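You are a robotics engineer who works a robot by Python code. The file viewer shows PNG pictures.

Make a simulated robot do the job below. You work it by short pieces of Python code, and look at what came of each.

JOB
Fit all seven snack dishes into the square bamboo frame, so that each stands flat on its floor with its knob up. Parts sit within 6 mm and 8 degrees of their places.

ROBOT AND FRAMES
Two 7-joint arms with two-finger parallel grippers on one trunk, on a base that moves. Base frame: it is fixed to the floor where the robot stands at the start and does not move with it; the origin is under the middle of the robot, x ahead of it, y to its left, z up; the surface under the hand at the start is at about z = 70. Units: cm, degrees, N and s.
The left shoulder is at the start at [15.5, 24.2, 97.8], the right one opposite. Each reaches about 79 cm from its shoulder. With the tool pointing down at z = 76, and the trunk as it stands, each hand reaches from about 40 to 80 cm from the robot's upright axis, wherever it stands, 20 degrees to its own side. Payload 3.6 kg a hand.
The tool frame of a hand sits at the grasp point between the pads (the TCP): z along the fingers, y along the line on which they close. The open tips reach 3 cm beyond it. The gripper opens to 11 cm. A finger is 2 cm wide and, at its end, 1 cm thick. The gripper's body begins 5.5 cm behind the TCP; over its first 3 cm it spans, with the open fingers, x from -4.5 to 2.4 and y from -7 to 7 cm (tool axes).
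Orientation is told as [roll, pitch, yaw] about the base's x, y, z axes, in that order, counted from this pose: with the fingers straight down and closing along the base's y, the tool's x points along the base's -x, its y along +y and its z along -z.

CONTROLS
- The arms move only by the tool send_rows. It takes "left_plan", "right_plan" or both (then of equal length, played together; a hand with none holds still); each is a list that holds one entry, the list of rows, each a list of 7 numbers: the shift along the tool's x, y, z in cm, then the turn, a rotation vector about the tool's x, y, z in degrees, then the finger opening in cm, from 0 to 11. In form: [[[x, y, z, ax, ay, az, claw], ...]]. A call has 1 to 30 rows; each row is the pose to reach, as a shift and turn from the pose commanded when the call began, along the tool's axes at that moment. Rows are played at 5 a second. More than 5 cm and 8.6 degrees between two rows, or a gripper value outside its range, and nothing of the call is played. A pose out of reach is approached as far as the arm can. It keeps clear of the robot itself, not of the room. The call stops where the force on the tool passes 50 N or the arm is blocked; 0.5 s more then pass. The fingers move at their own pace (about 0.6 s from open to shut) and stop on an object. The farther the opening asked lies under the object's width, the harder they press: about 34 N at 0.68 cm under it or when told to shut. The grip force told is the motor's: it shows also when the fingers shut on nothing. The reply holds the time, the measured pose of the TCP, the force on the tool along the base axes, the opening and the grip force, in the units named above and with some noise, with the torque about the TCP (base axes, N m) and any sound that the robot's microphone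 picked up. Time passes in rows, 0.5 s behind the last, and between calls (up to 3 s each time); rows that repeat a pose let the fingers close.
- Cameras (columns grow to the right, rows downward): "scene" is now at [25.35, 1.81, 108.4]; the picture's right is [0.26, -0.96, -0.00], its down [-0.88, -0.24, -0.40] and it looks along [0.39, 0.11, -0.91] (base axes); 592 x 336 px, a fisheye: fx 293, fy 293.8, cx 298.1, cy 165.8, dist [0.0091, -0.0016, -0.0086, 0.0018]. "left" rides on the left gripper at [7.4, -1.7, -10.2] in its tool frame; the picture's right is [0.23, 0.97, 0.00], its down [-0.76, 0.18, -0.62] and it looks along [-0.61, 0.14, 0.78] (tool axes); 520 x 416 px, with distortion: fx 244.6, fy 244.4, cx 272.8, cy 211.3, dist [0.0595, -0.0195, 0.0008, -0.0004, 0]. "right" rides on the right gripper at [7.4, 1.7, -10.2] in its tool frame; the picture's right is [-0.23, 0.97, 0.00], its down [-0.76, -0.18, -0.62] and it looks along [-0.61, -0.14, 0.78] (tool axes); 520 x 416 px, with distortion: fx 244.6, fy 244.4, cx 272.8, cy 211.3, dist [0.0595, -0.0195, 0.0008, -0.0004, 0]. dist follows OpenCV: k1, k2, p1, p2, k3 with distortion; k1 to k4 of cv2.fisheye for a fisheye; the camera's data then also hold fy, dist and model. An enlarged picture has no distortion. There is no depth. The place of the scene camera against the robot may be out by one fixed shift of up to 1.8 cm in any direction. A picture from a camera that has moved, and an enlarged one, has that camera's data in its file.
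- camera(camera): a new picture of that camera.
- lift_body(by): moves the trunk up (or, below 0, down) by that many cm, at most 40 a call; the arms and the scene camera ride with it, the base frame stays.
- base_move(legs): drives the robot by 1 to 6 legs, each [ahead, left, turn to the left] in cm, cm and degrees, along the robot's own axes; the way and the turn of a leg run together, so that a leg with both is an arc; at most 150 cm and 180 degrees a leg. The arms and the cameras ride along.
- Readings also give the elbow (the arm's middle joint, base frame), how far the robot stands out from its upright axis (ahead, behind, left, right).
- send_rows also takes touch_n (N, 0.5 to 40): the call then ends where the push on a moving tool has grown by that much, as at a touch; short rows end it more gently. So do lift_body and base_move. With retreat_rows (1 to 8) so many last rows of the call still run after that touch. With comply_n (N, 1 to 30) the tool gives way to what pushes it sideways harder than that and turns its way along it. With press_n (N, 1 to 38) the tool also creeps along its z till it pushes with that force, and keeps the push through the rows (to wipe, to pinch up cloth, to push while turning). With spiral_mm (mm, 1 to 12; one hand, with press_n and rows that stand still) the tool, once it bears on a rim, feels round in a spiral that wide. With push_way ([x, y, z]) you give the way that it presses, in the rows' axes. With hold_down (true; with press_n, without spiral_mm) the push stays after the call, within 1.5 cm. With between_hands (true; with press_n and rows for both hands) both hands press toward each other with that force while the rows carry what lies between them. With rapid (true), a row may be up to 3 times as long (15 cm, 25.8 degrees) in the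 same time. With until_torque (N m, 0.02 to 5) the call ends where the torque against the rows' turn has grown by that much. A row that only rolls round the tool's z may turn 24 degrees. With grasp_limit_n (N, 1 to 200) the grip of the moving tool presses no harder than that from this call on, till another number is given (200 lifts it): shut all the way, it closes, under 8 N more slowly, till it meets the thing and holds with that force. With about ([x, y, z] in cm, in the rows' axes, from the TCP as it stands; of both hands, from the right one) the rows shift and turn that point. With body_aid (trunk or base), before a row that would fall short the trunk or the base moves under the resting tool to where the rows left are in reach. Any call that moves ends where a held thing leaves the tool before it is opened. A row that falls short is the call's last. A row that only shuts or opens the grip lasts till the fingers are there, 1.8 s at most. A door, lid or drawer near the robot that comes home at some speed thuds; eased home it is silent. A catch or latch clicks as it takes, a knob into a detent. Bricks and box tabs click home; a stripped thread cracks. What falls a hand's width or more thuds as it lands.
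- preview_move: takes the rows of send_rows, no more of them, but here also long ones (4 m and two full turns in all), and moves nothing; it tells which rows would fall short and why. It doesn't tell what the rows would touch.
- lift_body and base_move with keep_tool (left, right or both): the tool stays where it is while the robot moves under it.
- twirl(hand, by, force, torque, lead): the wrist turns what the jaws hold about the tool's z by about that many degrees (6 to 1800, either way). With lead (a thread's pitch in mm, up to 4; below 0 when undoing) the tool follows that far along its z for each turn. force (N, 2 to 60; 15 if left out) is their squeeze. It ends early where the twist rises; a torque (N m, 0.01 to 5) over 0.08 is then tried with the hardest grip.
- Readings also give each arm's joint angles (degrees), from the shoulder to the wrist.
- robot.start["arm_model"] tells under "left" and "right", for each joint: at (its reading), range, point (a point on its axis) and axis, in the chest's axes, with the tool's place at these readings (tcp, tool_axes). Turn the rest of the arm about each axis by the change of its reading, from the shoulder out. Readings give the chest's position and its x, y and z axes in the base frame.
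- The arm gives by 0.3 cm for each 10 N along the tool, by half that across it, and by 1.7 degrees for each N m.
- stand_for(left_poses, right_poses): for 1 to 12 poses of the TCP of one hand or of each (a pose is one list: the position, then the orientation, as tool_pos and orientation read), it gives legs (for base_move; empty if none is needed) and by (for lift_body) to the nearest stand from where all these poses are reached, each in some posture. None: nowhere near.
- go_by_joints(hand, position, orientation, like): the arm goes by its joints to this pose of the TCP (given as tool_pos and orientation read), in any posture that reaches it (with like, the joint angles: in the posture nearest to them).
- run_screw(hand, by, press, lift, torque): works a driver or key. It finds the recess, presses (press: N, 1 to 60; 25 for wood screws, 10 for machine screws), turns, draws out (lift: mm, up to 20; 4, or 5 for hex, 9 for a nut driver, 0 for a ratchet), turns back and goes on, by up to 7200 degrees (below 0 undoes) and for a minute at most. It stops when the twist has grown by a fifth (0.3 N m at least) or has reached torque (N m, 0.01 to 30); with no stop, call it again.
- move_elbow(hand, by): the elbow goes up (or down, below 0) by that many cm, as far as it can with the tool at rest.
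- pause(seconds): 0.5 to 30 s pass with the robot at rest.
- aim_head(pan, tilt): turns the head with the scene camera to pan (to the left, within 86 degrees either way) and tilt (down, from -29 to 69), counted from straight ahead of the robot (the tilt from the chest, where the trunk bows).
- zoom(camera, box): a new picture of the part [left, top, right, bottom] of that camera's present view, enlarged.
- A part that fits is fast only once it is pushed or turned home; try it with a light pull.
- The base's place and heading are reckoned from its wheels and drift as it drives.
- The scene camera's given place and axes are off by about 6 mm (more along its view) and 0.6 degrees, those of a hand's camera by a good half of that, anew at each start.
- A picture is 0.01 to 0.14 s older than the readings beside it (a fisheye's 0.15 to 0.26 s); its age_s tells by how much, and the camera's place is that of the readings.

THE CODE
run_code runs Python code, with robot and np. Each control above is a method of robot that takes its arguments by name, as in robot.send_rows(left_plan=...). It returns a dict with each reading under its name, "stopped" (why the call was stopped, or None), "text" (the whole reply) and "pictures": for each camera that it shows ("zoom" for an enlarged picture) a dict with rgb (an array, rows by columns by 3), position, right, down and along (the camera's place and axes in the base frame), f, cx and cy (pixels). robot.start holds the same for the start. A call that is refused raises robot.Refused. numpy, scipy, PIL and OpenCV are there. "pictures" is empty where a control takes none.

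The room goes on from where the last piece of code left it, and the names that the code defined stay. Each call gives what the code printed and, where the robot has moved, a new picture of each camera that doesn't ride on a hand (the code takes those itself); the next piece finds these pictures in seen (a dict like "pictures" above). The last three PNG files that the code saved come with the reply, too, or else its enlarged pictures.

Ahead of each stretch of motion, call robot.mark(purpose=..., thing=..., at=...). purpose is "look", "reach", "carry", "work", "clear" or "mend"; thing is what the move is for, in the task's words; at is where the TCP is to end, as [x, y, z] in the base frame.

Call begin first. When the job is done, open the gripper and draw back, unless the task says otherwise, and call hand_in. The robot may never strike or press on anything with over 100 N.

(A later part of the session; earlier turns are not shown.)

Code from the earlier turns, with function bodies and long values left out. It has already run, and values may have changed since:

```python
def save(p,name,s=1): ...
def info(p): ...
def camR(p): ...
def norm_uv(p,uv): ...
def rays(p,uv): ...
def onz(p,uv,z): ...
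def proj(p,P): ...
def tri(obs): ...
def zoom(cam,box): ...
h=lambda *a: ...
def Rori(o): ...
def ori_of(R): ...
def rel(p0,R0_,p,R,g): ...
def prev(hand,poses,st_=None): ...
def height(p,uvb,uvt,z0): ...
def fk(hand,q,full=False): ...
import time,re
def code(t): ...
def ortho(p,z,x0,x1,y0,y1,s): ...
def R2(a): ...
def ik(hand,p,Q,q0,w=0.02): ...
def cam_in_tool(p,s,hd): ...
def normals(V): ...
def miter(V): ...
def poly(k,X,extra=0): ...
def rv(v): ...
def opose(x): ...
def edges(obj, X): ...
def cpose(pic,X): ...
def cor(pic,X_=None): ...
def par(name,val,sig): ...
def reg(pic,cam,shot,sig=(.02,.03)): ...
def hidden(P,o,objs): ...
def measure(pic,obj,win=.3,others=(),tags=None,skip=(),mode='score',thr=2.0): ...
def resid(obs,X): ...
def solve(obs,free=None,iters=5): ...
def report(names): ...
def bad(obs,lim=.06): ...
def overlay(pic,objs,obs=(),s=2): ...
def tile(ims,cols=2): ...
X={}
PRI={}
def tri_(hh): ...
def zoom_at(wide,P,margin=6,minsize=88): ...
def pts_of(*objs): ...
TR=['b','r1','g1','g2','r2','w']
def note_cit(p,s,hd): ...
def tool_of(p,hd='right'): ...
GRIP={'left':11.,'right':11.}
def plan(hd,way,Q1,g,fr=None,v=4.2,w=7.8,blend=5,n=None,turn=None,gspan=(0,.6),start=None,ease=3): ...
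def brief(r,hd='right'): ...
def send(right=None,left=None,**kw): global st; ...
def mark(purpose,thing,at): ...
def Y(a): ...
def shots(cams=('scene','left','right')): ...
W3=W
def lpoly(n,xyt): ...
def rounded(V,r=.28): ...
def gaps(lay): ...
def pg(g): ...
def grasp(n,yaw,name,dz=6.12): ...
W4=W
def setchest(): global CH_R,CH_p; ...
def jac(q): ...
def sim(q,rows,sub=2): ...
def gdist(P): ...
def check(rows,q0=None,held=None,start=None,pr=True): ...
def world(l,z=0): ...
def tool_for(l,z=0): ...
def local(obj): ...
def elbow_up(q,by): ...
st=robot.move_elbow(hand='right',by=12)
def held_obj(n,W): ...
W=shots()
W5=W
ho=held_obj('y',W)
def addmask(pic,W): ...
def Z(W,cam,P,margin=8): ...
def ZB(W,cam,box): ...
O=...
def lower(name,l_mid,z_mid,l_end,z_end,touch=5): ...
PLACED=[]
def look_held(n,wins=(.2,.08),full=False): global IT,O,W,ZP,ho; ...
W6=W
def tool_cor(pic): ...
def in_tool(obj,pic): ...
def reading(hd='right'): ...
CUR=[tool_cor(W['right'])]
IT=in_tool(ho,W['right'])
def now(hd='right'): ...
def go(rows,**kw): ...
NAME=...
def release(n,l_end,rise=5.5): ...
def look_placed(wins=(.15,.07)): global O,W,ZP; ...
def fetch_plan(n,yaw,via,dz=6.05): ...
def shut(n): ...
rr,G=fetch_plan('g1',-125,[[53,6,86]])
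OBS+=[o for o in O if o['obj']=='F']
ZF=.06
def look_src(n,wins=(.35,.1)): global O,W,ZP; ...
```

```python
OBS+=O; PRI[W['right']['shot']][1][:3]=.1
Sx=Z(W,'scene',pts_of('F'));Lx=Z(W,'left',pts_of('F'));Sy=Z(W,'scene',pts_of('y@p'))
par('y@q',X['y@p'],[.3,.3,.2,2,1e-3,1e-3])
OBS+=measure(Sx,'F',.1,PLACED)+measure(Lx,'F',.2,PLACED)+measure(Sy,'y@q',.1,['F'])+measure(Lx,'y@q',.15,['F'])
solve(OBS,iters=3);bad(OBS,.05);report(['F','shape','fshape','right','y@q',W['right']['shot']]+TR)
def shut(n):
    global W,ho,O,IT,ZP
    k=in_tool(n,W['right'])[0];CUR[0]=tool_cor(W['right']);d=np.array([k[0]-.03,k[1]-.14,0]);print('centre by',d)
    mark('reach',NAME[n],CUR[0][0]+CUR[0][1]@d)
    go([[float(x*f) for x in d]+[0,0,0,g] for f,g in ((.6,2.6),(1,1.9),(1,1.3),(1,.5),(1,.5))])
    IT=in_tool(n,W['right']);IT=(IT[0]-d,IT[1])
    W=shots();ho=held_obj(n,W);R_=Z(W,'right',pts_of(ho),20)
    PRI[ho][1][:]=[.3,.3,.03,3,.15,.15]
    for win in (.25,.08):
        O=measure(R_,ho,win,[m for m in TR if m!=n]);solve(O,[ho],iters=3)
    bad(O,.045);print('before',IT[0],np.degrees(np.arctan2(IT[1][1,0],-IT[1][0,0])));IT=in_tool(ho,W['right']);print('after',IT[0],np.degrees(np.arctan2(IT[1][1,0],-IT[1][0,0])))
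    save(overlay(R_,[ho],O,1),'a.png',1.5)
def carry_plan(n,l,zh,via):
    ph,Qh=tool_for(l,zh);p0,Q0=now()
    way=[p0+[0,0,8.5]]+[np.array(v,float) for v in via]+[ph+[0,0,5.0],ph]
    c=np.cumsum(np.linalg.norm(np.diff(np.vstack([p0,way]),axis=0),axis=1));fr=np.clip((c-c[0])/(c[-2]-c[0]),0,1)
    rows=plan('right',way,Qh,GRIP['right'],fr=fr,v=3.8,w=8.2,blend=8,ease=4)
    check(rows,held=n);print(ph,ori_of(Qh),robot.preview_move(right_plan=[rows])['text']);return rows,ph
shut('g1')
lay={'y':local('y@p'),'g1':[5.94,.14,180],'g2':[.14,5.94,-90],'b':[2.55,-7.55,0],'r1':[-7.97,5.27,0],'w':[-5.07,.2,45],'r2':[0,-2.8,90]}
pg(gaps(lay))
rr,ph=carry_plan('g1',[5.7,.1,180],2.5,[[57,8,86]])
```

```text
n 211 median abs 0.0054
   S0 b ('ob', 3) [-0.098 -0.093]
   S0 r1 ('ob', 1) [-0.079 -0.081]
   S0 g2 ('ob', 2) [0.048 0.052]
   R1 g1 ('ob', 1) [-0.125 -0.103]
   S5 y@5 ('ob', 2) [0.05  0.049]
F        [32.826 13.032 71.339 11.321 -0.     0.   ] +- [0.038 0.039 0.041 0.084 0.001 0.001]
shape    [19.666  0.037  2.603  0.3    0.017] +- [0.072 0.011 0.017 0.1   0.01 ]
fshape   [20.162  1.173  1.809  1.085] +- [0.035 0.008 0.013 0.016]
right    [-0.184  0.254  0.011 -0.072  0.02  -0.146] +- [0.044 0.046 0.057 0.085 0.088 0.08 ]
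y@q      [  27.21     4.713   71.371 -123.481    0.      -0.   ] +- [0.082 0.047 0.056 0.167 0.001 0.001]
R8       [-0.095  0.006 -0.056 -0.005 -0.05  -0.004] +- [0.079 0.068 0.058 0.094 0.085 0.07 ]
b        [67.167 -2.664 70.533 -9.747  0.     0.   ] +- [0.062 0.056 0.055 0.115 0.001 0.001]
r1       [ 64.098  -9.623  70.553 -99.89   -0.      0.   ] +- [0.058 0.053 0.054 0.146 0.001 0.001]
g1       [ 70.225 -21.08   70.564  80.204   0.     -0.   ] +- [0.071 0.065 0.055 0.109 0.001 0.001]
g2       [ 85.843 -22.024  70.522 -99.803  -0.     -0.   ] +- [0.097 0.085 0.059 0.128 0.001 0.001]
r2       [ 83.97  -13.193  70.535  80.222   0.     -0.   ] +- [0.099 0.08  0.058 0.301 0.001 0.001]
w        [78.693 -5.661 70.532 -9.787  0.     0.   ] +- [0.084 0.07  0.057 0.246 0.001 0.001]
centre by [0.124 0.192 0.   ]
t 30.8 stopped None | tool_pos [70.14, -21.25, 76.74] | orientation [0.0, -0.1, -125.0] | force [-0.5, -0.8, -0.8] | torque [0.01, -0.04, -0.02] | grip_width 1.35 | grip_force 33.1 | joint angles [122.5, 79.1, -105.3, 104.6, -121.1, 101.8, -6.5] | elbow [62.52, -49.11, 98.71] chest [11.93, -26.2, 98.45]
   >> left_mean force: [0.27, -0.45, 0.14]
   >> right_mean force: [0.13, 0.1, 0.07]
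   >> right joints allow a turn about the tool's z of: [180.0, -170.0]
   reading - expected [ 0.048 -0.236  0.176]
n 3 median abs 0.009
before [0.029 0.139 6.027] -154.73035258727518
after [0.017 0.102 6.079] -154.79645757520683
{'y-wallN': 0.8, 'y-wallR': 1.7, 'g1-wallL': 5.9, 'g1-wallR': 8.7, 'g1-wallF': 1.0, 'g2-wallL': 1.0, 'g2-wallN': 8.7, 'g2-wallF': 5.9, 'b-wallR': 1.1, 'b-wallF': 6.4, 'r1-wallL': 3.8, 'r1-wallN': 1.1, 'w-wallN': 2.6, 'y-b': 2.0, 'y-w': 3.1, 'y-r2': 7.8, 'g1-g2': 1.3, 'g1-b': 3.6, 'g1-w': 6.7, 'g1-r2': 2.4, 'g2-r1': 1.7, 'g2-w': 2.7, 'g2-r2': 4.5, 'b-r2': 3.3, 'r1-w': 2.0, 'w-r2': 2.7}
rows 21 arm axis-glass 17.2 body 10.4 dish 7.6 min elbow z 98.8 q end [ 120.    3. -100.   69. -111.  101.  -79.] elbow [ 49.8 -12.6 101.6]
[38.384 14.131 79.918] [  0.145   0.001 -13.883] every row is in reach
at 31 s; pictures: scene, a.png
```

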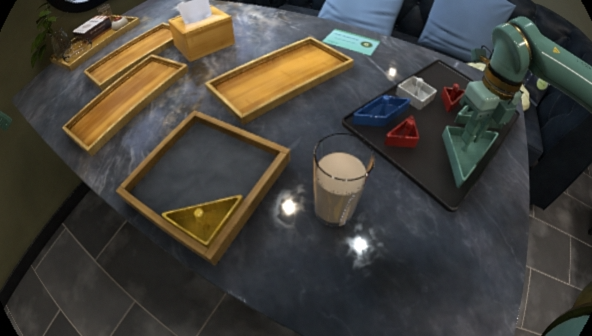

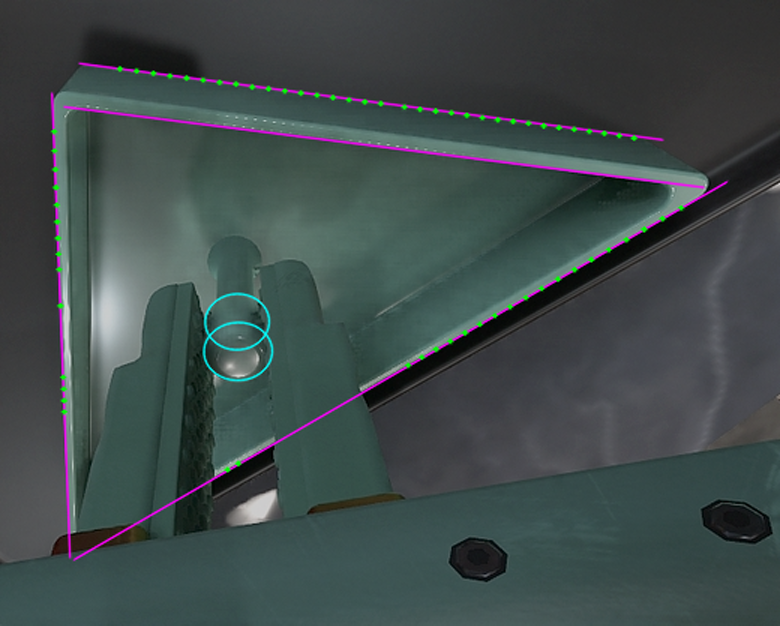

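```python
X['y@p'][:]=X['y@q']
def look_held(n,wins=(.25,.08)):
    global W,ho,O,IT,ZP
    W=shots();ho=held_obj(n,W);shs=[W[c]['shot'] for c in W]
    ZP=[Z(W,'scene',pts_of(ho),20),Z(W,'left',pts_of(ho),20),Z(W,'right',pts_of(ho),20),Z(W,'scene',pts_of('F')),Z(W,'left',pts_of('F')),ZB(W,'right',[0,0,280,250]),ZB(W,'right',[250,0,520,240])]
    for win in (.25,.1):
        OF=sum([measure(p,'F',win,[ho]+PLACED) for p in ZP[3:]],[]);solve(OF,shs,iters=3)
    OF+=sum([measure(p,m,.08,['F',ho]+PLACED) for p in ZP[3:] for m in PLACED],[]);solve(OF,shs,iters=3)
    p,Q=tool_cor(W['right']);X[ho][:3]=p+Q@IT[0];PRI[ho][0][:3]=X[ho][:3]
    for win in (.15,.07):
        O=OF+sum([measure(p,ho,win,['F']+PLACED) for p in ZP[:3]],[])
        solve(O,[ho]+shs,iters=4)
    bad(O,.045);report([ho]+shs);IT=in_tool(ho,W['right']);CUR[0]=tool_cor(W['right'])
    print('edges on held',[o['pic']['cam'][0]+'-%s%d'%o['key'] for o in O if o['obj']==ho])
    print('local',local(ho),'height',round(X[ho][2]-X['F'][2],3),'in tool',IT[0],np.degrees(np.arctan2(IT[1][1,0],-IT[1][0,0])).round(2))
    pg({k:v for k,v in gaps({m.split('@')[0]:local(m) for m in PLACED+[ho]}).items() if n in k})
    save(tile([overlay(p,[ho,'F'],O,1) for p in ZP[:3]],3),'a.png',1.1)
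mark('carry',NAME['g1'],ph);go(rr);look_held('g1')
```

```text
t 35.4 stopped None | tool_pos [38.25, 14.1, 79.91] | orientation [0.2, 0.3, -14.0] | force [-0.4, 1.2, -1.6] | torque [0.04, -0.01, -0.02] | grip_width 1.35 | grip_force 33.3 | joint angles [120.3, 2.9, -100.8, 68.1, -109.4, 100.1, -78.3] | elbow [49.68, -12.7, 101.61] chest [11.9, -26.28, 98.65]
   >> right joints allow a turn about the tool's z of: [270.0, -90.0]
   reading - expected [-0.024  0.043  0.116]
n 32 median abs 0.0121
   S10 g1@10 ('ot', 1) [0.047 0.049]
   L10 g1@10 ('ob', 0) [0.063 0.066]
g1@10    [  38.411   14.263   73.806 -168.715    0.261    0.068] +- [0.017 0.015 0.018 0.123 0.15  0.243]
S10      [ 0.016  0.028  0.053  0.009 -0.045  0.004] +- [0.045 0.049 0.038 0.057 0.055 0.049]
L10      [-0.006 -0.034 -0.009 -0.052  0.104  0.103] +- [0.045 0.045 0.033 0.054 0.053 0.06 ]
R10      [-0.019 -0.007  0.072  0.091  0.014 -0.035] +- [0.033 0.028 0.016 0.077 0.08  0.062]
edges on held ['s-ot1', 's-ot2', 's-ob0', 'l-ot1', 'l-ob0', 'l-ob2', 'r-ot0', 'r-ot1', 'r-ob2']
local [  5.719   0.111 179.964] height 2.467 in tool [-0.051  0.085  6.155] -154.8
{'g1-wallL': 6.2, 'g1-wallR': 8.4, 'g1-wallF': 3.2}
at 35 s; pictures: scene, a.png
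```

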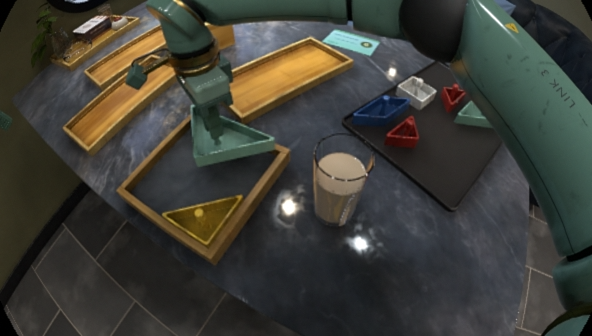

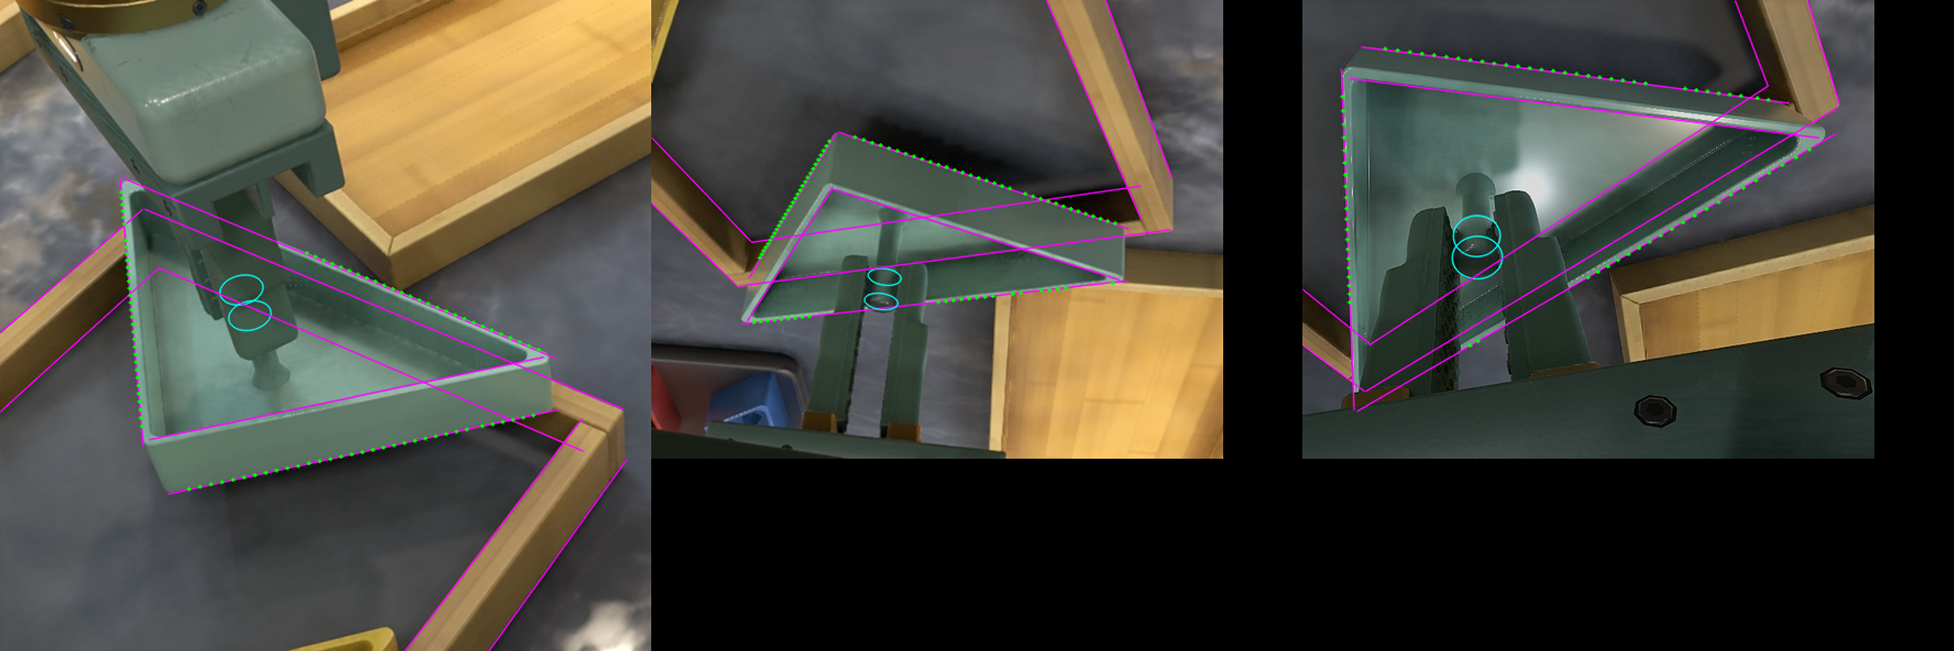

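```python
OBS+=[o for o in O if o['obj']!='y@p']
OBS=[o for o,e in zip(OBS,resid(OBS,X)) if abs(e).max()<.075]
solve(OBS,iters=4);bad(OBS,.045);report(['F','shape','fshape','right','y@q',ho]+TR)
X['y@p'][:]=X['y@q'];IT=in_tool(ho,W['right']);CUR[0]=tool_cor(W['right']);print(local(ho),IT[0])
lay['y']=local('y@p');pg(gaps(lay))
```

```text
n 235 median abs 0.006
   S0 g2 ('ob', 2) [0.053 0.054]
   L10 g1@10 ('ob', 0) [0.045 0.045]
F        [32.797 13.022 71.344 11.296 -0.    -0.   ] +- [0.034 0.034 0.037 0.078 0.001 0.001]
shape    [19.731  0.049  2.58   0.3   -0.009] +- [0.069 0.01  0.016 0.1   0.01 ]
fshape   [20.144  1.174  1.805  1.08 ] +- [0.032 0.007 0.012 0.015]
right    [-0.223  0.276  0.038 -0.002  0.089 -0.12 ] +- [0.04  0.042 0.051 0.079 0.082 0.075]
y@q      [  27.183    4.715   71.396 -123.498    0.      -0.   ] +- [0.08  0.045 0.053 0.164 0.001 0.001]
g1@10    [  38.413   14.256   73.828 -168.728    0.246    0.022] +- [0.038 0.038 0.038 0.141 0.153 0.252]
b        [67.125 -2.672 70.559 -9.803 -0.     0.   ] +- [0.058 0.053 0.051 0.112 0.001 0.001]
r1       [ 64.068  -9.621  70.577 -99.868  -0.     -0.   ] +- [0.056 0.05  0.051 0.144 0.001 0.001]
g1       [ 70.19  -21.094  70.593  80.165  -0.     -0.   ] +- [0.068 0.062 0.051 0.105 0.001 0.001]
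g2       [ 85.844 -22.048  70.536 -99.82   -0.     -0.   ] +- [0.092 0.081 0.055 0.126 0.001 0.001]
r2       [ 83.93  -13.206  70.563  80.202   0.     -0.   ] +- [0.095 0.076 0.055 0.303 0.001 0.001]
w        [78.645 -5.669 70.559 -9.788  0.     0.   ] +- [0.08  0.066 0.054 0.241 0.001 0.001]
[  5.749   0.11  179.976] [-0.052  0.069  6.137]
{'y-wallN': 0.8, 'y-wallR': 1.8, 'g1-wallL': 5.8, 'g1-wallR': 8.6, 'g1-wallF': 0.9, 'g2-wallL': 0.9, 'g2-wallN': 8.6, 'g2-wallF': 5.8, 'b-wallR': 1.0, 'b-wallF': 6.4, 'r1-wallL': 3.8, 'r1-wallN': 1.1, 'w-wallN': 2.5, 'y-b': 1.9, 'y-w': 3.1, 'y-r2': 7.9, 'g1-g2': 1.3, 'g1-b': 3.6, 'g1-w': 6.7, 'g1-r2': 2.5, 'g2-r1': 1.8, 'g2-w': 2.7, 'g2-r2': 4.5, 'b-r2': 3.4, 'r1-w': 2.0, 'w-r2': 2.7}
at 35 s; pictures: none, as the robot has not moved
```

```python
def lower(n,l_mid,z_mid,l_end,z_end=.17,touch=5):
    pm,_=tool_for(l_mid,z_mid);pe,Qe=tool_for(l_end,z_end)
    rr=plan('right',[pm,pe],Qe,GRIP['right'],fr=[1,1],v=.48,blend=.3,ease=2)
    mark('carry',NAME[n],pe); go(rr,touch_n=touch)
lower('g1',[5.8,.12,180],1.5,[5.93,.14,180])
look_held('g1')
```

```text
t 37.2 stopped None | tool_pos [38.64, 14.39, 77.64] | orientation [-0.3, 0.0, -13.8] | force [-0.3, 0.1, -1.5] | torque [0.01, 0.05, 0.02] | grip_width 1.35 | grip_force 33.4 | joint angles [118.0, 2.3, -101.8, 66.9, -110.0, 98.3, -78.2] | elbow [49.31, -12.36, 100.35] chest [11.89, -26.28, 98.65]
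   >> right joints allow a turn about the tool's z of: [270.0, -90.0]
   reading - expected [0.047 0.103 0.031]
n 31 median abs 0.0085
g1@11    [  38.608   14.359   71.555 -168.647   -0.131   -0.141] +- [0.015 0.015 0.018 0.12  0.149 0.235]
S11      [ 0.033  0.014  0.017  0.003 -0.03   0.024] +- [0.045 0.048 0.035 0.055 0.053 0.049]
L11      [ 0.01  -0.03   0.015 -0.024  0.055  0.046] +- [0.043 0.045 0.032 0.052 0.051 0.056]
R11      [-0.056  0.007  0.017  0.031 -0.017  0.086] +- [0.031 0.024 0.015 0.076 0.081 0.055]
edges on held ['s-ot1', 's-ot2', 's-ob0', 'l-ot1', 'l-ob0', 'l-ob2', 'r-ot0', 'r-ot1']
local [   5.96     0.173 -179.943] height 0.211 in tool [-0.023  0.075  6.113] -154.81
{'g1-wallL': 5.4, 'g1-wallR': 9.0, 'g1-wallF': 0.7}
at 37 s; pictures: scene, a.png
```

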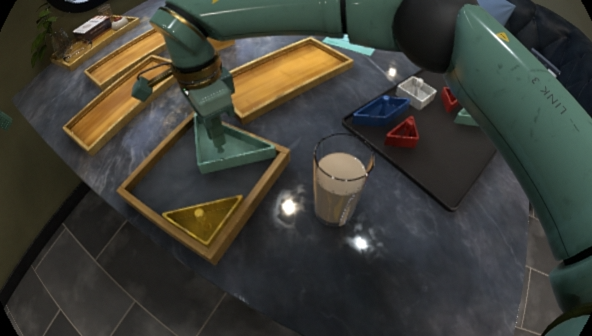

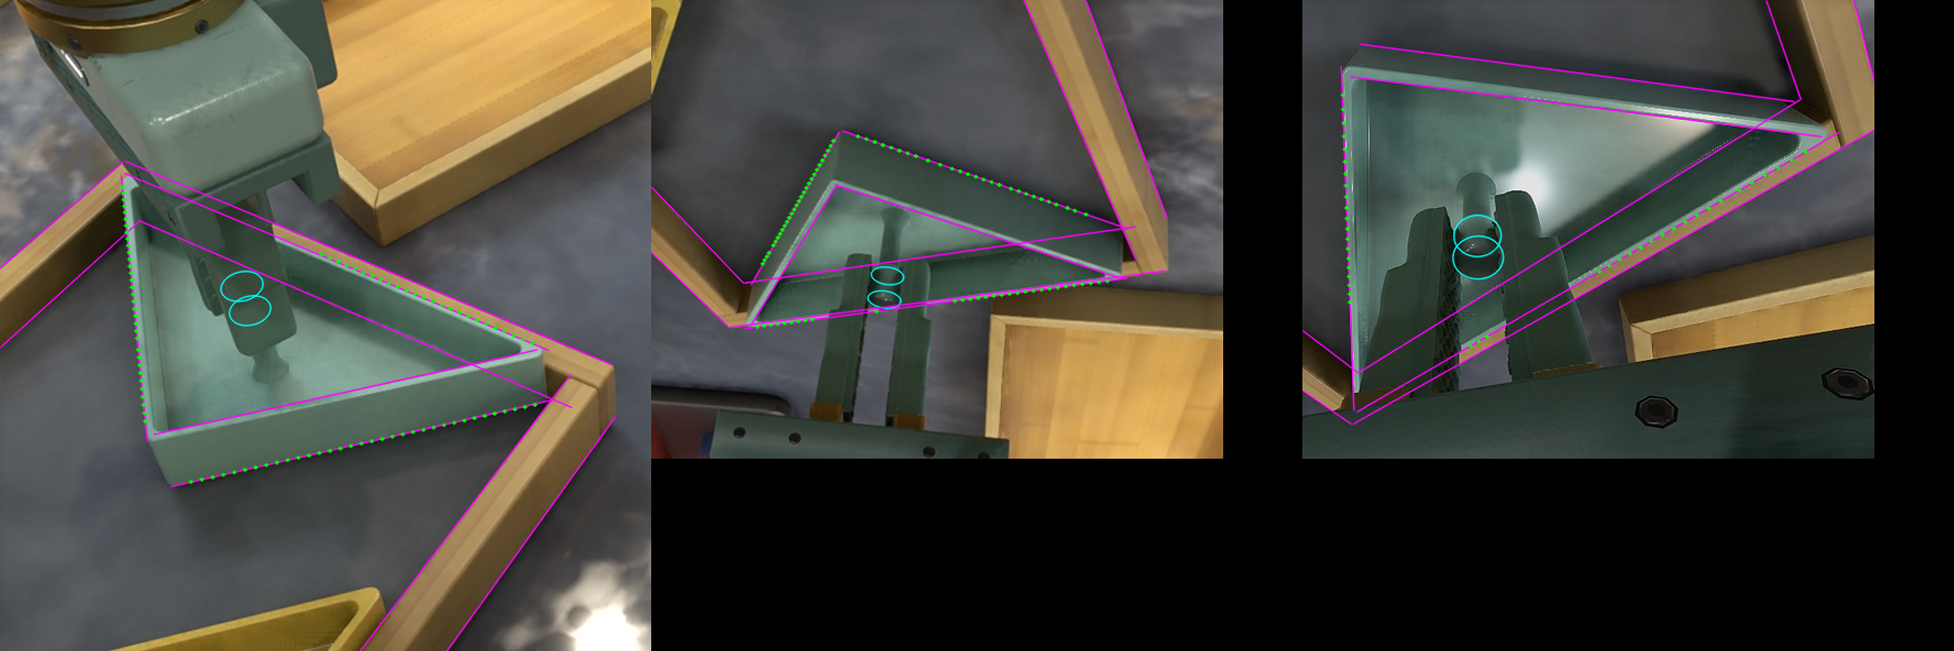

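```python
def release(n,l_end,rise=5.5):
    pe,Qe=tool_for(l_end,ZF-.02);p0,Q0=now();g=GRIP['right']
    r=rel(p0,Q0,pe,Qe,g); print('last step',np.round(r,2))
    if np.linalg.norm(r[:3])>.07 or np.linalg.norm(r[3:6])>.5:
        mark('carry',NAME[n],pe); go([[float(x*.6) for x in r[:6]]+[g],[float(x) for x in r]])
    rows=[[0,0,0,0,0,0,gg] for gg in (1.3,1.9,2.6,3.0)]+[[0,0,-float(rise*f),0,0,0,3.0] for f in (.08,.28,.58,.86,1)]
    mark('clear',NAME[n],pe+[0,0,rise]); go(rows)
    name=n+'@p';o,R=world(l_end,ZF);par(name,np.r_[o,X['F'][3]+l_end[2],0,0],[.3,.3,.02,2,1e-3,1e-3]);PLACED.append(name)
    if n in TR: TR.remove(n)
release('g1',[5.95,.15,180]); look_placed()
rr,G=fetch_plan('g2',-85,[[60,5,86]])
mark('reach',NAME['g2'],G);go(rr)
k=look_src('g2')
```

```text
last step [-0.02 -0.04  0.17 -0.09  0.17  0.06  0.5 ]
t 37.9 stopped None | tool_pos [38.5, 14.18, 77.52] | orientation [-0.2, -0.1, -13.8] | force [-2.6, 0.1, -0.4] | torque [0.15, 0.09, 0.05] | grip_width 1.35 | grip_force 33.0 | joint angles [117.9, 2.6, -101.9, 67.3, -110.2, 98.0, -77.8] | elbow [49.49, -12.49, 100.31] chest [11.88, -26.29, 98.65]
   >> right joints allow a turn about the tool's z of: [270.0, -90.0]
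   reading - expected [-0.011 -0.055  0.038]
t 40.5 stopped None | tool_pos [38.66, 14.11, 83.1] | orientation [-0.3, 0.1, -13.8] | force [-0.2, -0.1, 0.0] | torque [-0.02, 0.0, 0.0] | grip_width 2.99 | grip_force 0.1 | joint angles [124.0, 2.7, -100.7, 66.7, -107.3, 103.4, -81.3] | elbow [49.4, -12.94, 103.57] chest [11.89, -26.3, 98.66]
   >> right joints allow a turn about the tool's z of: [270.0, -90.0]
   reading - expected [ 0.207 -0.08   0.182]
n 32 median abs 0.0077
   R12 y@p ('ot', 0) [-0.042 -0.159]
y@p      [  27.177    4.734   71.405 -123.499    0.      -0.   ] +- [0.022 0.015 0.014 0.12  0.001 0.001]
g1@p     [ 38.658  14.254  71.406 191.306   0.     -0.   ] +- [0.012 0.014 0.013 0.095 0.001 0.001]
S12      [ 0.016 -0.007 -0.023  0.001 -0.    -0.   ] +- [0.045 0.049 0.035 0.055 0.052 0.048]
L12      [ 0.04  -0.011  0.053  0.011  0.022  0.016] +- [0.044 0.046 0.033 0.052 0.052 0.057]
R12      [-0.072 -0.067 -0.051  0.092 -0.004  0.031] +- [0.036 0.031 0.02  0.077 0.078 0.058]
y@p [  -7.135   -7.026 -134.795]
g1@p [   5.989    0.061 -179.99 ]
{'y-wallN': 0.7, 'y-wallR': 2.0, 'g1-wallL': 6.6, 'g1-wallR': 7.8, 'g1-wallF': 0.4}
rows 19 arm axis-glass 19.7 body 9.9 dish 99.0 min elbow z 99.4 q end [ 122.   64. -111.   57. -109.   98.  -78.] elbow [ 64.  -40.9  99.4]
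t 44.7 stopped None | tool_pos [85.71, -22.15, 76.51] | orientation [0.1, 0.3, -84.9] | force [-0.5, 0.5, 0.3] | torque [-0.01, 0.03, -0.01] | grip_width 3.31 | grip_force 0.0 | joint angles [120.9, 64.2, -110.2, 57.5, -109.6, 97.6, -78.1] | elbow [64.14, -41.09, 99.26] chest [11.91, -26.31, 98.65]
   >> right joints allow a turn about the tool's z of: [250.0, -90.0]
   reading - expected [ 0.041  0.074 -0.173]
n 5 median abs 0.0051
R13      [-0.045 -0.011 -0.138  0.025  0.012 -0.095] +- [0.032 0.026 0.018 0.089 0.087 0.072]
knob in tool [-0.189  0.11   5.974] cur [ 85.702 -22.09   76.586] [ 85.715 -21.913  76.511]
at 45 s; pictures: scene, b.png, c.png
```

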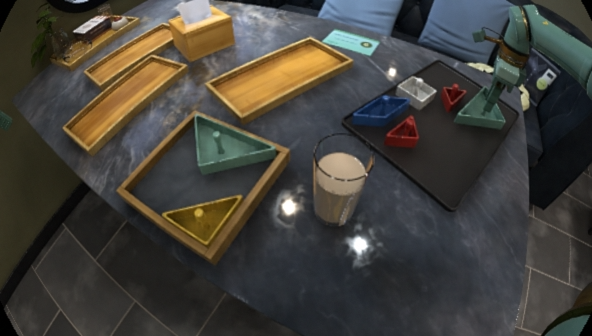

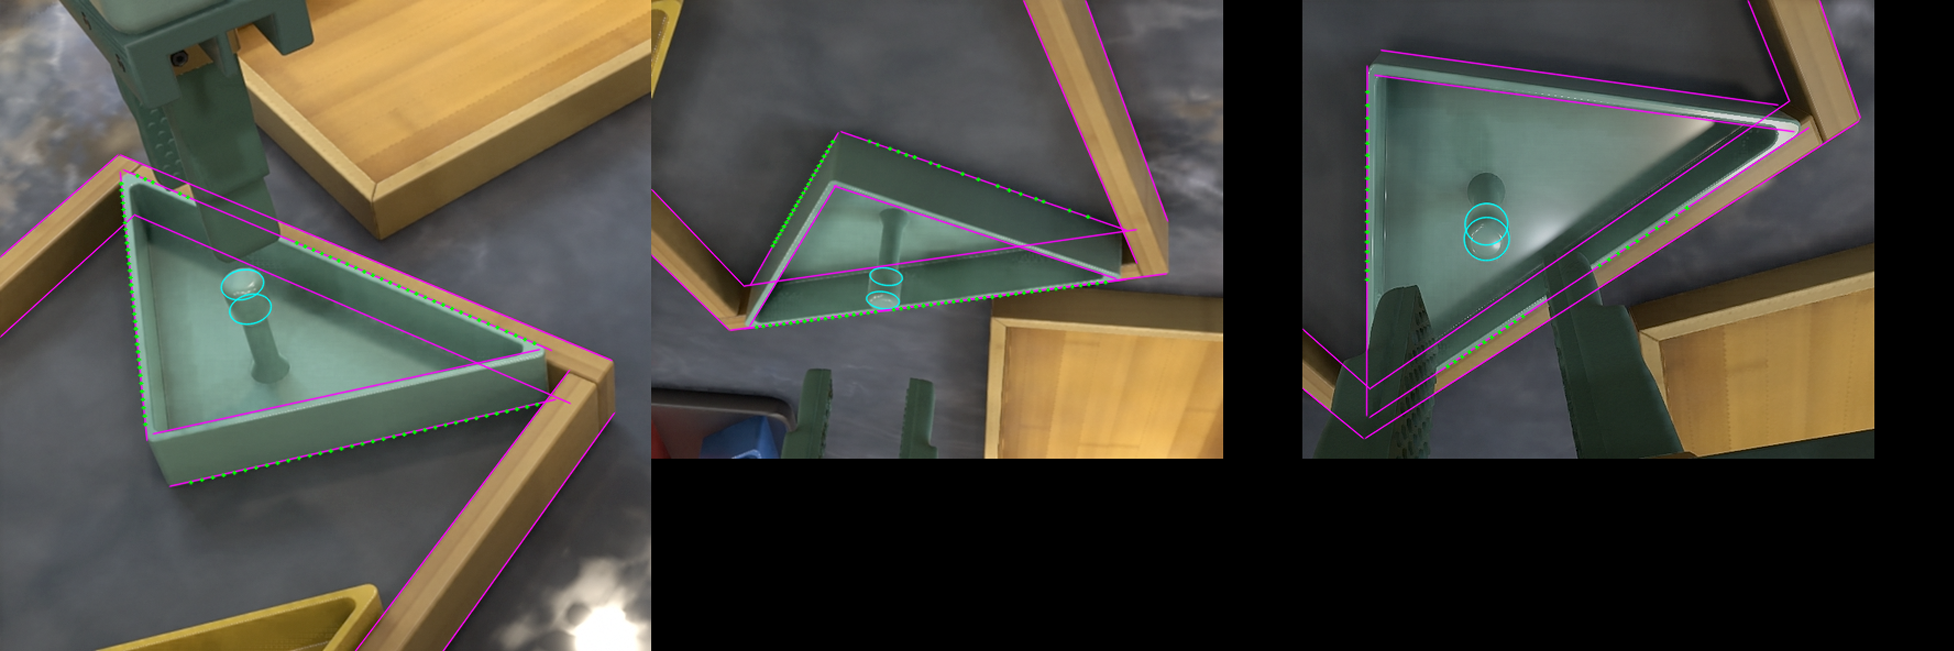

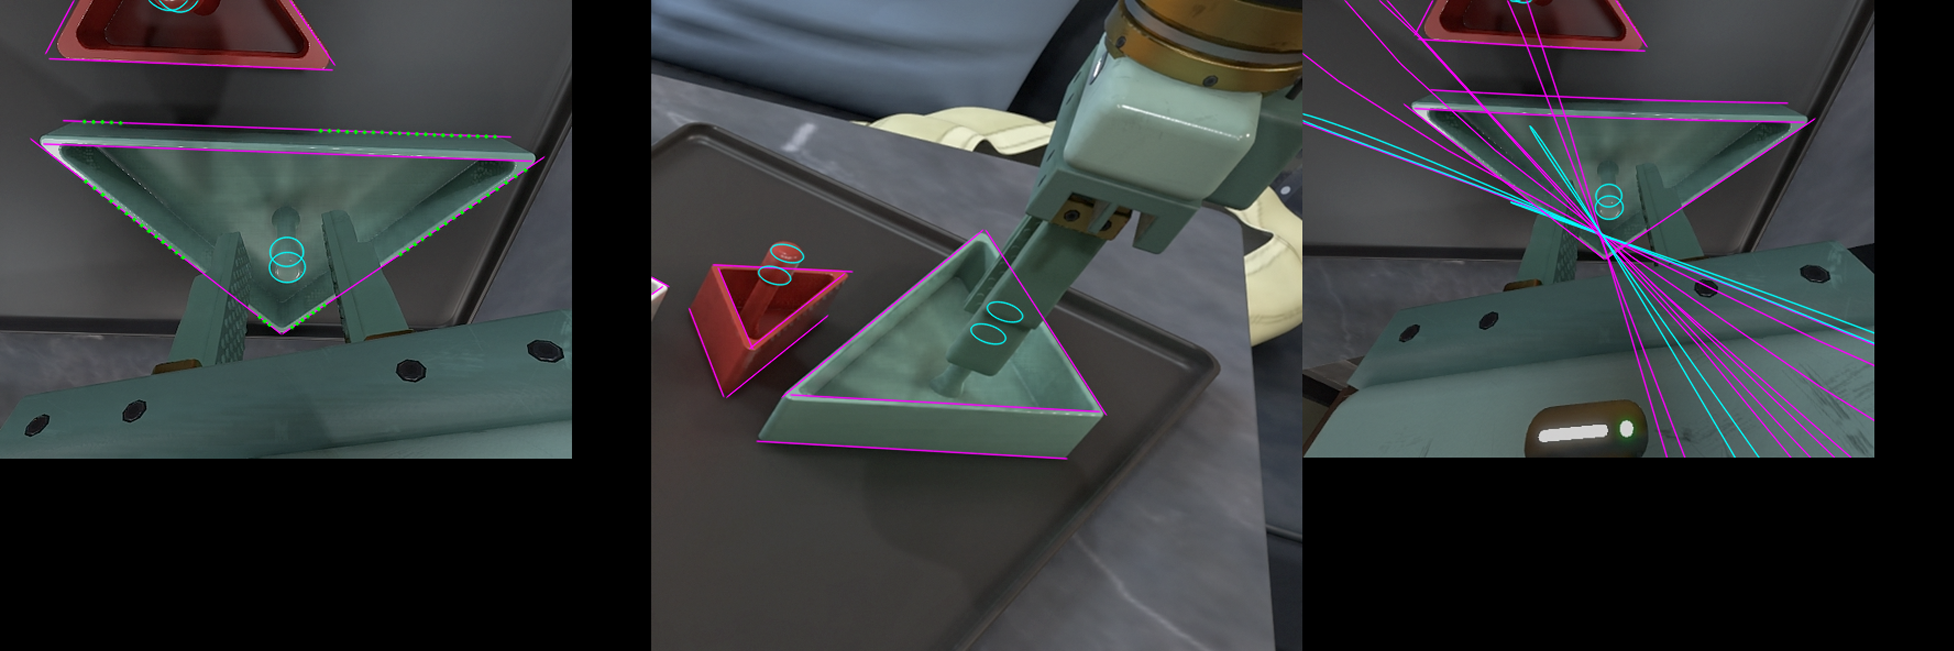

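```python
def shut(n):
    global W,ho,O,IT,ZP
    k=in_tool(n,W['right'])[0];CUR[0]=tool_cor(W['right']);d=np.array([k[0]+.02,k[1]-.09,0]);print('centre by',d);assert np.linalg.norm(d)<.6 and abs(k[2]-6.05)<.25
    mark('reach',NAME[n],CUR[0][0]+CUR[0][1]@d)
    go([[float(x*f) for x in d]+[0,0,0,g] for f,g in ((.6,2.6),(1,1.9),(1,1.3),(1,.5),(1,.5))])
    assert 1.1<st['right_grip_width']<1.5
    IT=in_tool(n,W['right']);IT=(IT[0]-d,IT[1])
    W=shots();ho=held_obj(n,W);R_=Z(W,'right',pts_of(ho),20)
    PRI[ho][1][:]=[.3,.3,.03,3,.15,.15]
    for win in (.2,.08):
        O=measure(R_,ho,win,[m for m in TR if m!=n]);solve(O,[ho],iters=3)
    bad(O,.045);print('before',IT[0],np.degrees(np.arctan2(IT[1][1,0],-IT[1][0,0])));IT=in_tool(ho,W['right']);print('after',IT[0],np.degrees(np.arctan2(IT[1][1,0],-IT[1][0,0])))
shut('g2')
rr,ph=carry_plan('g2',[-.12,5.72,-90],3.3,[[60,8,86]])
mark('carry',NAME['g2'],ph);go(rr);look_held('g2')
```

```text
centre by [-0.169  0.02   0.   ]
t 46.3 stopped None | tool_pos [85.72, -22.32, 76.41] | orientation [0.1, 0.3, -84.9] | force [1.4, 0.3, 2.6] | torque [-0.01, -0.03, 0.03] | grip_width 1.31 | grip_force 33.4 | joint angles [120.9, 64.4, -110.2, 57.6, -109.6, 97.5, -78.2] | elbow [64.04, -41.1, 99.49] chest [11.9, -26.31, 98.66]
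   >> left_mean force: [-0.02, -0.23, 0.03]
   >> right_mean force: [1.07, 0.37, 2.02]
   >> right joints allow a turn about the tool's z of: [250.0, -90.0]
   reading - expected [-0.009 -0.236 -0.052]
n 3 median abs 0.0026
before [-0.019  0.091  5.971] -14.892807978089788
after [-0.048  0.061  5.962] -14.91445886220316
rows 25 arm axis-glass 16.7 body 11.9 dish 12.0 min elbow z 99.5 q end [ 118.  -13.  -98.   49. -113.  105.  -33.] elbow [ 41.8  -8.7 100.5]
[31.497 18.584 80.606] [  0.056   0.401 -63.79 ] every row is in reach
t 51.8 stopped None | tool_pos [31.45, 18.43, 80.08] | orientation [0.2, 0.0, -64.0] | force [0.0, 0.3, -1.1] | torque [0.0, -0.01, 0.0] | grip_width 1.31 | grip_force 33.5 | joint angles [118.0, -13.4, -98.3, 48.7, -112.4, 104.5, -32.8] | elbow [41.55, -8.87, 100.46] chest [11.89, -26.28, 98.65]
   >> right joints allow a turn about the tool's z of: [220.0, -140.0]
   reading - expected [ 0.055 -0.217 -0.508]
n 38 median abs 0.007
g2@15    [ 31.5    18.425  74.101 -78.839  -0.217  -0.182] +- [0.019 0.013 0.017 0.117 0.258 0.136]
S15      [-0.001 -0.013  0.014 -0.01   0.014 -0.006] +- [0.047 0.048 0.034 0.055 0.055 0.048]
L15      [ 0.047 -0.01   0.043  0.008  0.011  0.042] +- [0.042 0.043 0.032 0.049 0.05  0.054]
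R15      [-0.104 -0.073 -0.08   0.086 -0.043 -0.062] +- [0.035 0.025 0.01  0.071 0.071 0.061]
edges on held ['s-ot1', 's-ob0', 's-ob2', 'l-ot0', 'l-ob2', 'r-ot0', 'r-ot2', 'r-ob1']
local [ -0.214   5.553 -90.135] height 2.757 in tool [-0.086  0.052  6.001] -14.95
{'g2-wallL': 4.6, 'g2-wallN': 5.2, 'g1-g2': 1.7}
at 52 s; pictures: scene, a.png
```

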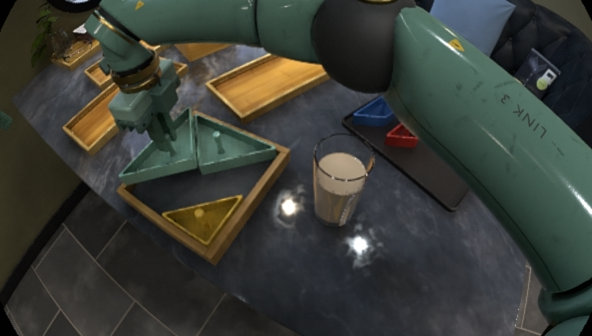

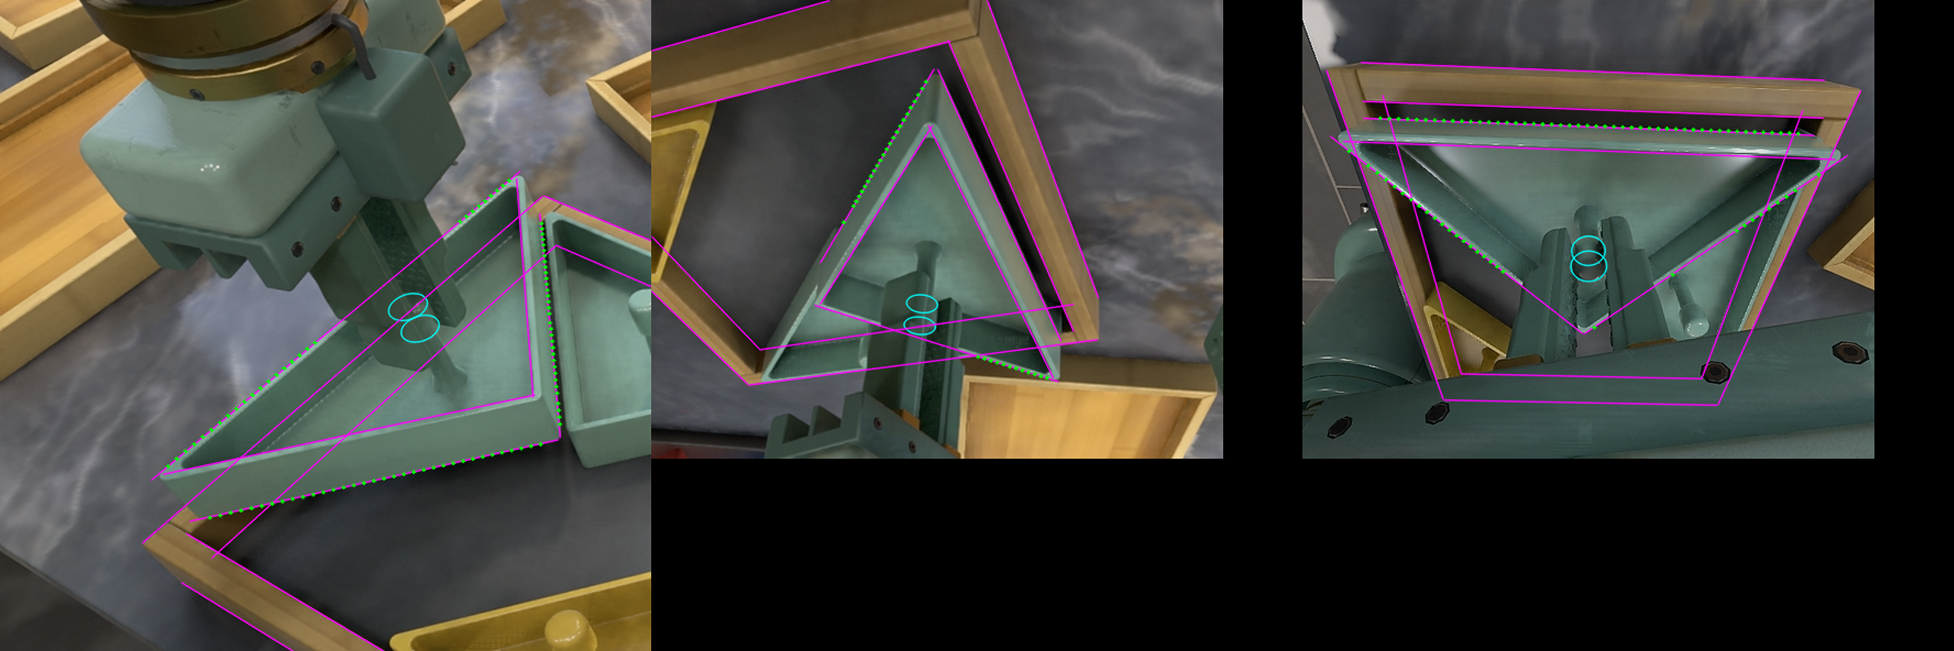

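```python
LOG=[];CUM=[(np.zeros(3),np.eye(3))]
def go(rows,**kw):
    t=robot.preview_move(right_plan=[rows])['text']; assert 'every row' in t,t
    p,Q=CUR[0]; send(right=rows,**kw); r=rows[-1]
    CUR[0]=(p+Q@r[:3],Q@rv(r[3:6])); m=reading(); print('   reading - expected',m[0]-CUR[0][0])
    a,B=CUM[0];CUM[0]=(a+B@r[:3],B@rv(r[3:6]));LOG.append((CUM[0],m))
    if st['stopped'] or np.linalg.norm(m[0]-CUR[0][0])>1: CUR[0]=m; raise RuntimeError('stopped/short: '+str(st['stopped']))
lower('g2',[-.08,5.78,-90],1.5,[.2,5.94,-90])
look_held('g2')
```

```text
t 53.8 stopped None | tool_pos [31.76, 18.88, 77.62] | orientation [0.0, 0.4, -63.9] | force [-0.2, -2.0, -0.7] | torque [-0.09, -0.02, -0.01] | grip_width 1.31 | grip_force 33.1 | joint angles [115.0, -14.2, -99.0, 46.3, -112.9, 101.8, -33.1] | elbow [41.2, -8.68, 98.86] chest [11.89, -26.31, 98.66]
   >> right joints allow a turn about the tool's z of: [210.0, -140.0]
   reading - expected [ 0.098 -0.057  0.239]
n 33 median abs 0.008
   S16 F ('ot', 0) [-0.207 -0.182]
   L16 y@p ('ot', 0) [ 0.05  -0.017]
g2@16    [ 31.758  18.924  71.704 -79.034   0.152  -0.178] +- [0.031 0.018 0.019 0.151 0.291 0.158]
S16      [ 0.01  -0.006 -0.01  -0.007  0.002  0.008] +- [0.049 0.048 0.036 0.055 0.058 0.054]
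L16      [ 0.07  -0.015  0.042  0.018  0.002 -0.018] +- [0.047 0.047 0.036 0.054 0.054 0.056]
R16      [-0.094 -0.152  0.008  0.078 -0.024 -0.021] +- [0.035 0.023 0.01  0.075 0.076 0.066]
edges on held ['s-ot1', 's-ob2', 'l-ot0', 'l-ob2', 'r-ot2']
local [  0.137   5.992 -90.33 ] height 0.361 in tool [-0.077  0.026  5.94 ] -15.17
{'g2-wallL': -0.1, 'g2-wallN': 8.8, 'g2-wallF': 5.6, 'g1-g2': 2.0}
at 54 s; pictures: scene, a.png
```

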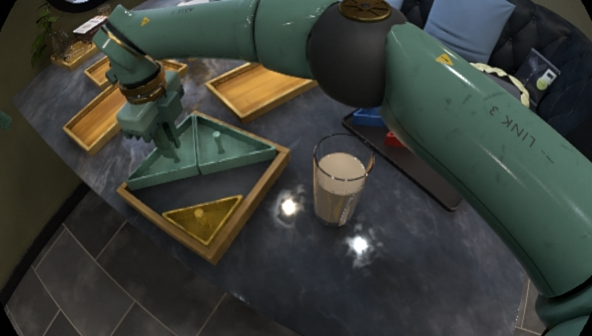

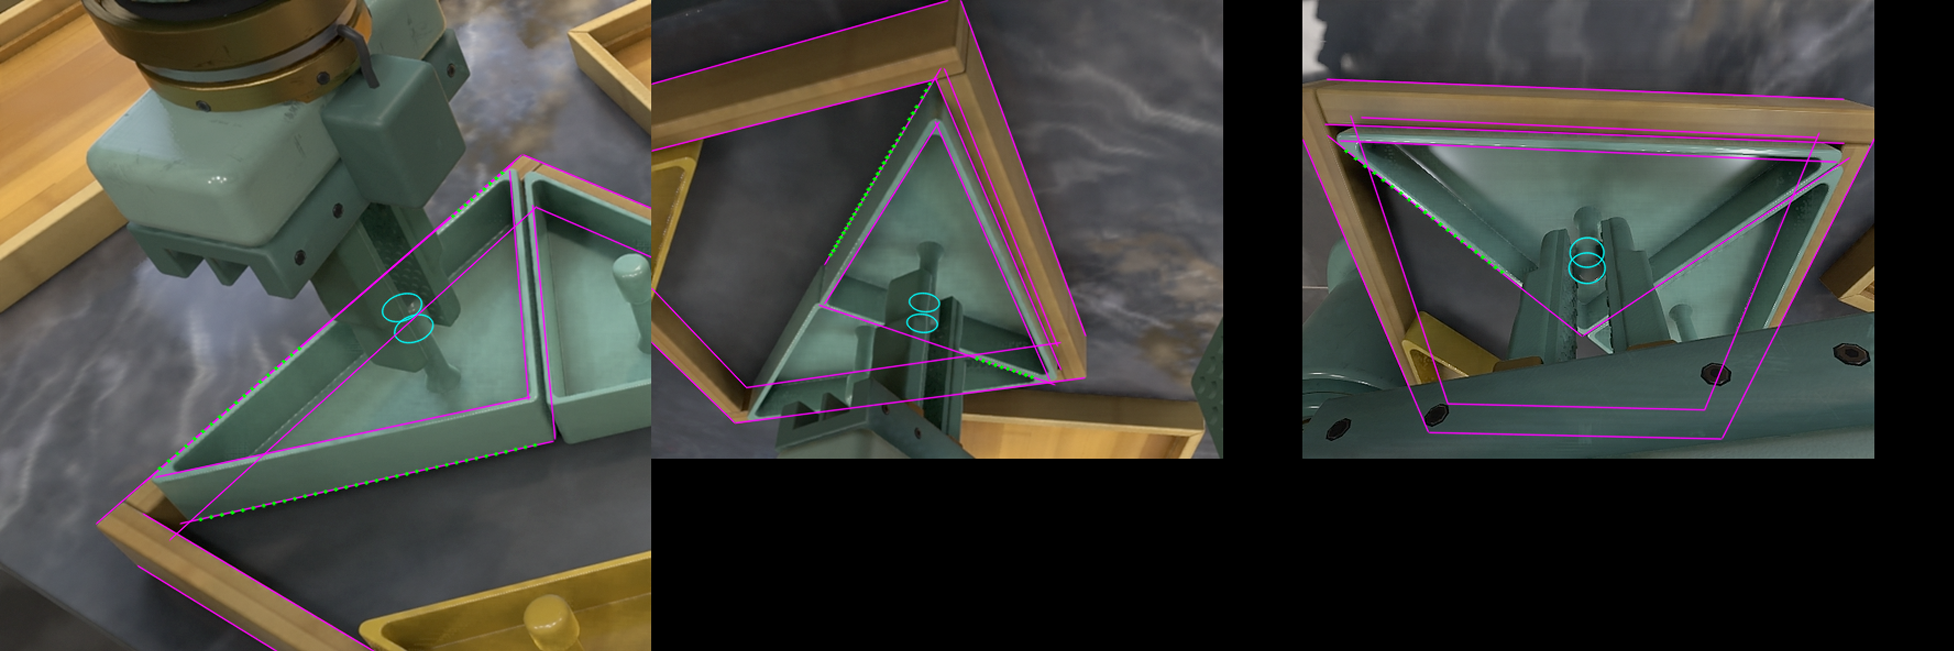

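```python
IT=(IT[0]+[0,0,.04],IT[1])
release('g2',[.18,5.95,-90.1]); look_placed()
def fetch_plan(n,yaw,via,dz=7.0):
    G=X[n][:3]+[0,0,dz]-Y(yaw)@[-.02,.07,0];p0,Q0=now()
    way=[np.array(v,float) for v in via]+[G+[0,0,6.5],G]
    c=np.cumsum(np.linalg.norm(np.diff(np.vstack([p0,way]),axis=0),axis=1));fr=np.minimum(1,c/c[-2])
    rows=plan('right',way,Y(yaw),3.6,fr=fr,v=4.4,blend=9,ease=4)
    check(rows);return rows,G
rr,G=fetch_plan('b',-88,[[52,9,85]])
mark('reach',NAME['b'],G);go(rr)
k=look_src('b',wins=(.45,.1))
```

```text
last step [-0.05  0.06  0.28  0.23 -0.06 -0.23  0.5 ]
t 54.7 stopped None | tool_pos [31.87, 18.91, 77.39] | orientation [0.0, 0.3, -63.5] | force [1.5, -0.5, 0.7] | torque [0.09, -0.2, -0.11] | grip_width 1.31 | grip_force 33.3 | joint angles [114.8, -14.1, -99.2, 46.4, -113.0, 101.5, -33.3] | elbow [41.35, -8.42, 98.46] chest [11.88, -26.31, 98.66]
   >> right joints allow a turn about the tool's z of: [220.0, -140.0]
   reading - expected [ 0.036 -0.127  0.085]
t 57.2 stopped None | tool_pos [31.84, 18.85, 82.98] | orientation [-0.4, 0.2, -63.6] | force [0.4, -1.1, 0.2] | torque [-0.03, 0.0, -0.02] | grip_width 2.99 | grip_force 0.0 | joint angles [121.0, -14.5, -98.3, 45.0, -110.4, 107.2, -37.1] | elbow [41.02, -8.76, 101.79] chest [11.89, -26.29, 98.65]
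   >> right joints allow a turn about the tool's z of: [220.0, -130.0]
   reading - expected [-0.012  0.001  0.033]
n 37 median abs 0.0066
   L17 F ('it', 0) [-0.066 -0.042]
y@p      [  27.181    4.721   71.415 -123.487    0.      -0.   ] +- [0.016 0.015 0.013 0.115 0.001 0.001]
g1@p     [ 38.655  14.237  71.417 191.287   0.     -0.   ] +- [0.012 0.014 0.013 0.1   0.001 0.001]
g2@p     [ 31.867  18.87   71.414 -78.534   0.     -0.   ] +- [0.017 0.012 0.012 0.118 0.001 0.001]
S17      [ 0.016 -0.    -0.014 -0.007 -0.002  0.02 ] +- [0.045 0.049 0.035 0.054 0.053 0.048]
L17      [ 0.008 -0.014  0.068 -0.002  0.029  0.05 ] +- [0.046 0.046 0.036 0.053 0.053 0.059]
R17      [-0.03   0.019 -0.004  0.098  0.016 -0.011] +- [0.037 0.03  0.014 0.073 0.07  0.063]
y@p [  -7.134   -7.04  -134.783]
g1@p [  5.982   0.044 179.991]
g2@p [  0.233   5.917 -89.83 ]
{'y-wallN': 0.7, 'y-wallR': 1.8, 'g1-wallL': 6.8, 'g1-wallR': 7.6, 'g1-wallF': 0.5, 'g2-wallL': 0.9, 'g2-wallF': 5.0, 'g1-g2': 1.3}
rows 15 arm axis-glass 17.9 body 9.5 dish 99.0 min elbow z 100.0 q end [ 119.   46. -104.   80. -114.   99.  -35.] elbow [ 63.1 -31.  100. ]
t 60.6 stopped None | tool_pos [67.41, -2.55, 77.49] | orientation [0.0, -0.1, -88.1] | force [-0.3, 0.2, 0.7] | torque [0.0, 0.01, -0.01] | grip_width 3.59 | grip_force 0.0 | joint angles [118.7, 45.6, -102.8, 78.9, -114.7, 99.7, -35.3] | elbow [62.98, -31.24, 99.91] chest [11.91, -26.28, 98.61]
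   >> right joints allow a turn about the tool's z of: [230.0, -140.0]
   reading - expected [ 0.248  0.145 -0.175]
n 11 median abs 0.0115
R18      [-0.052 -0.02  -0.197  0.032  0.003 -0.054] +- [0.03  0.027 0.026 0.082 0.08  0.044]
knob in tool [-0.299 -0.156  6.962] cur [67.055 -2.654 77.559] [67.28  -2.358 77.521]
at 61 s; pictures: scene, b.png, c.png
```

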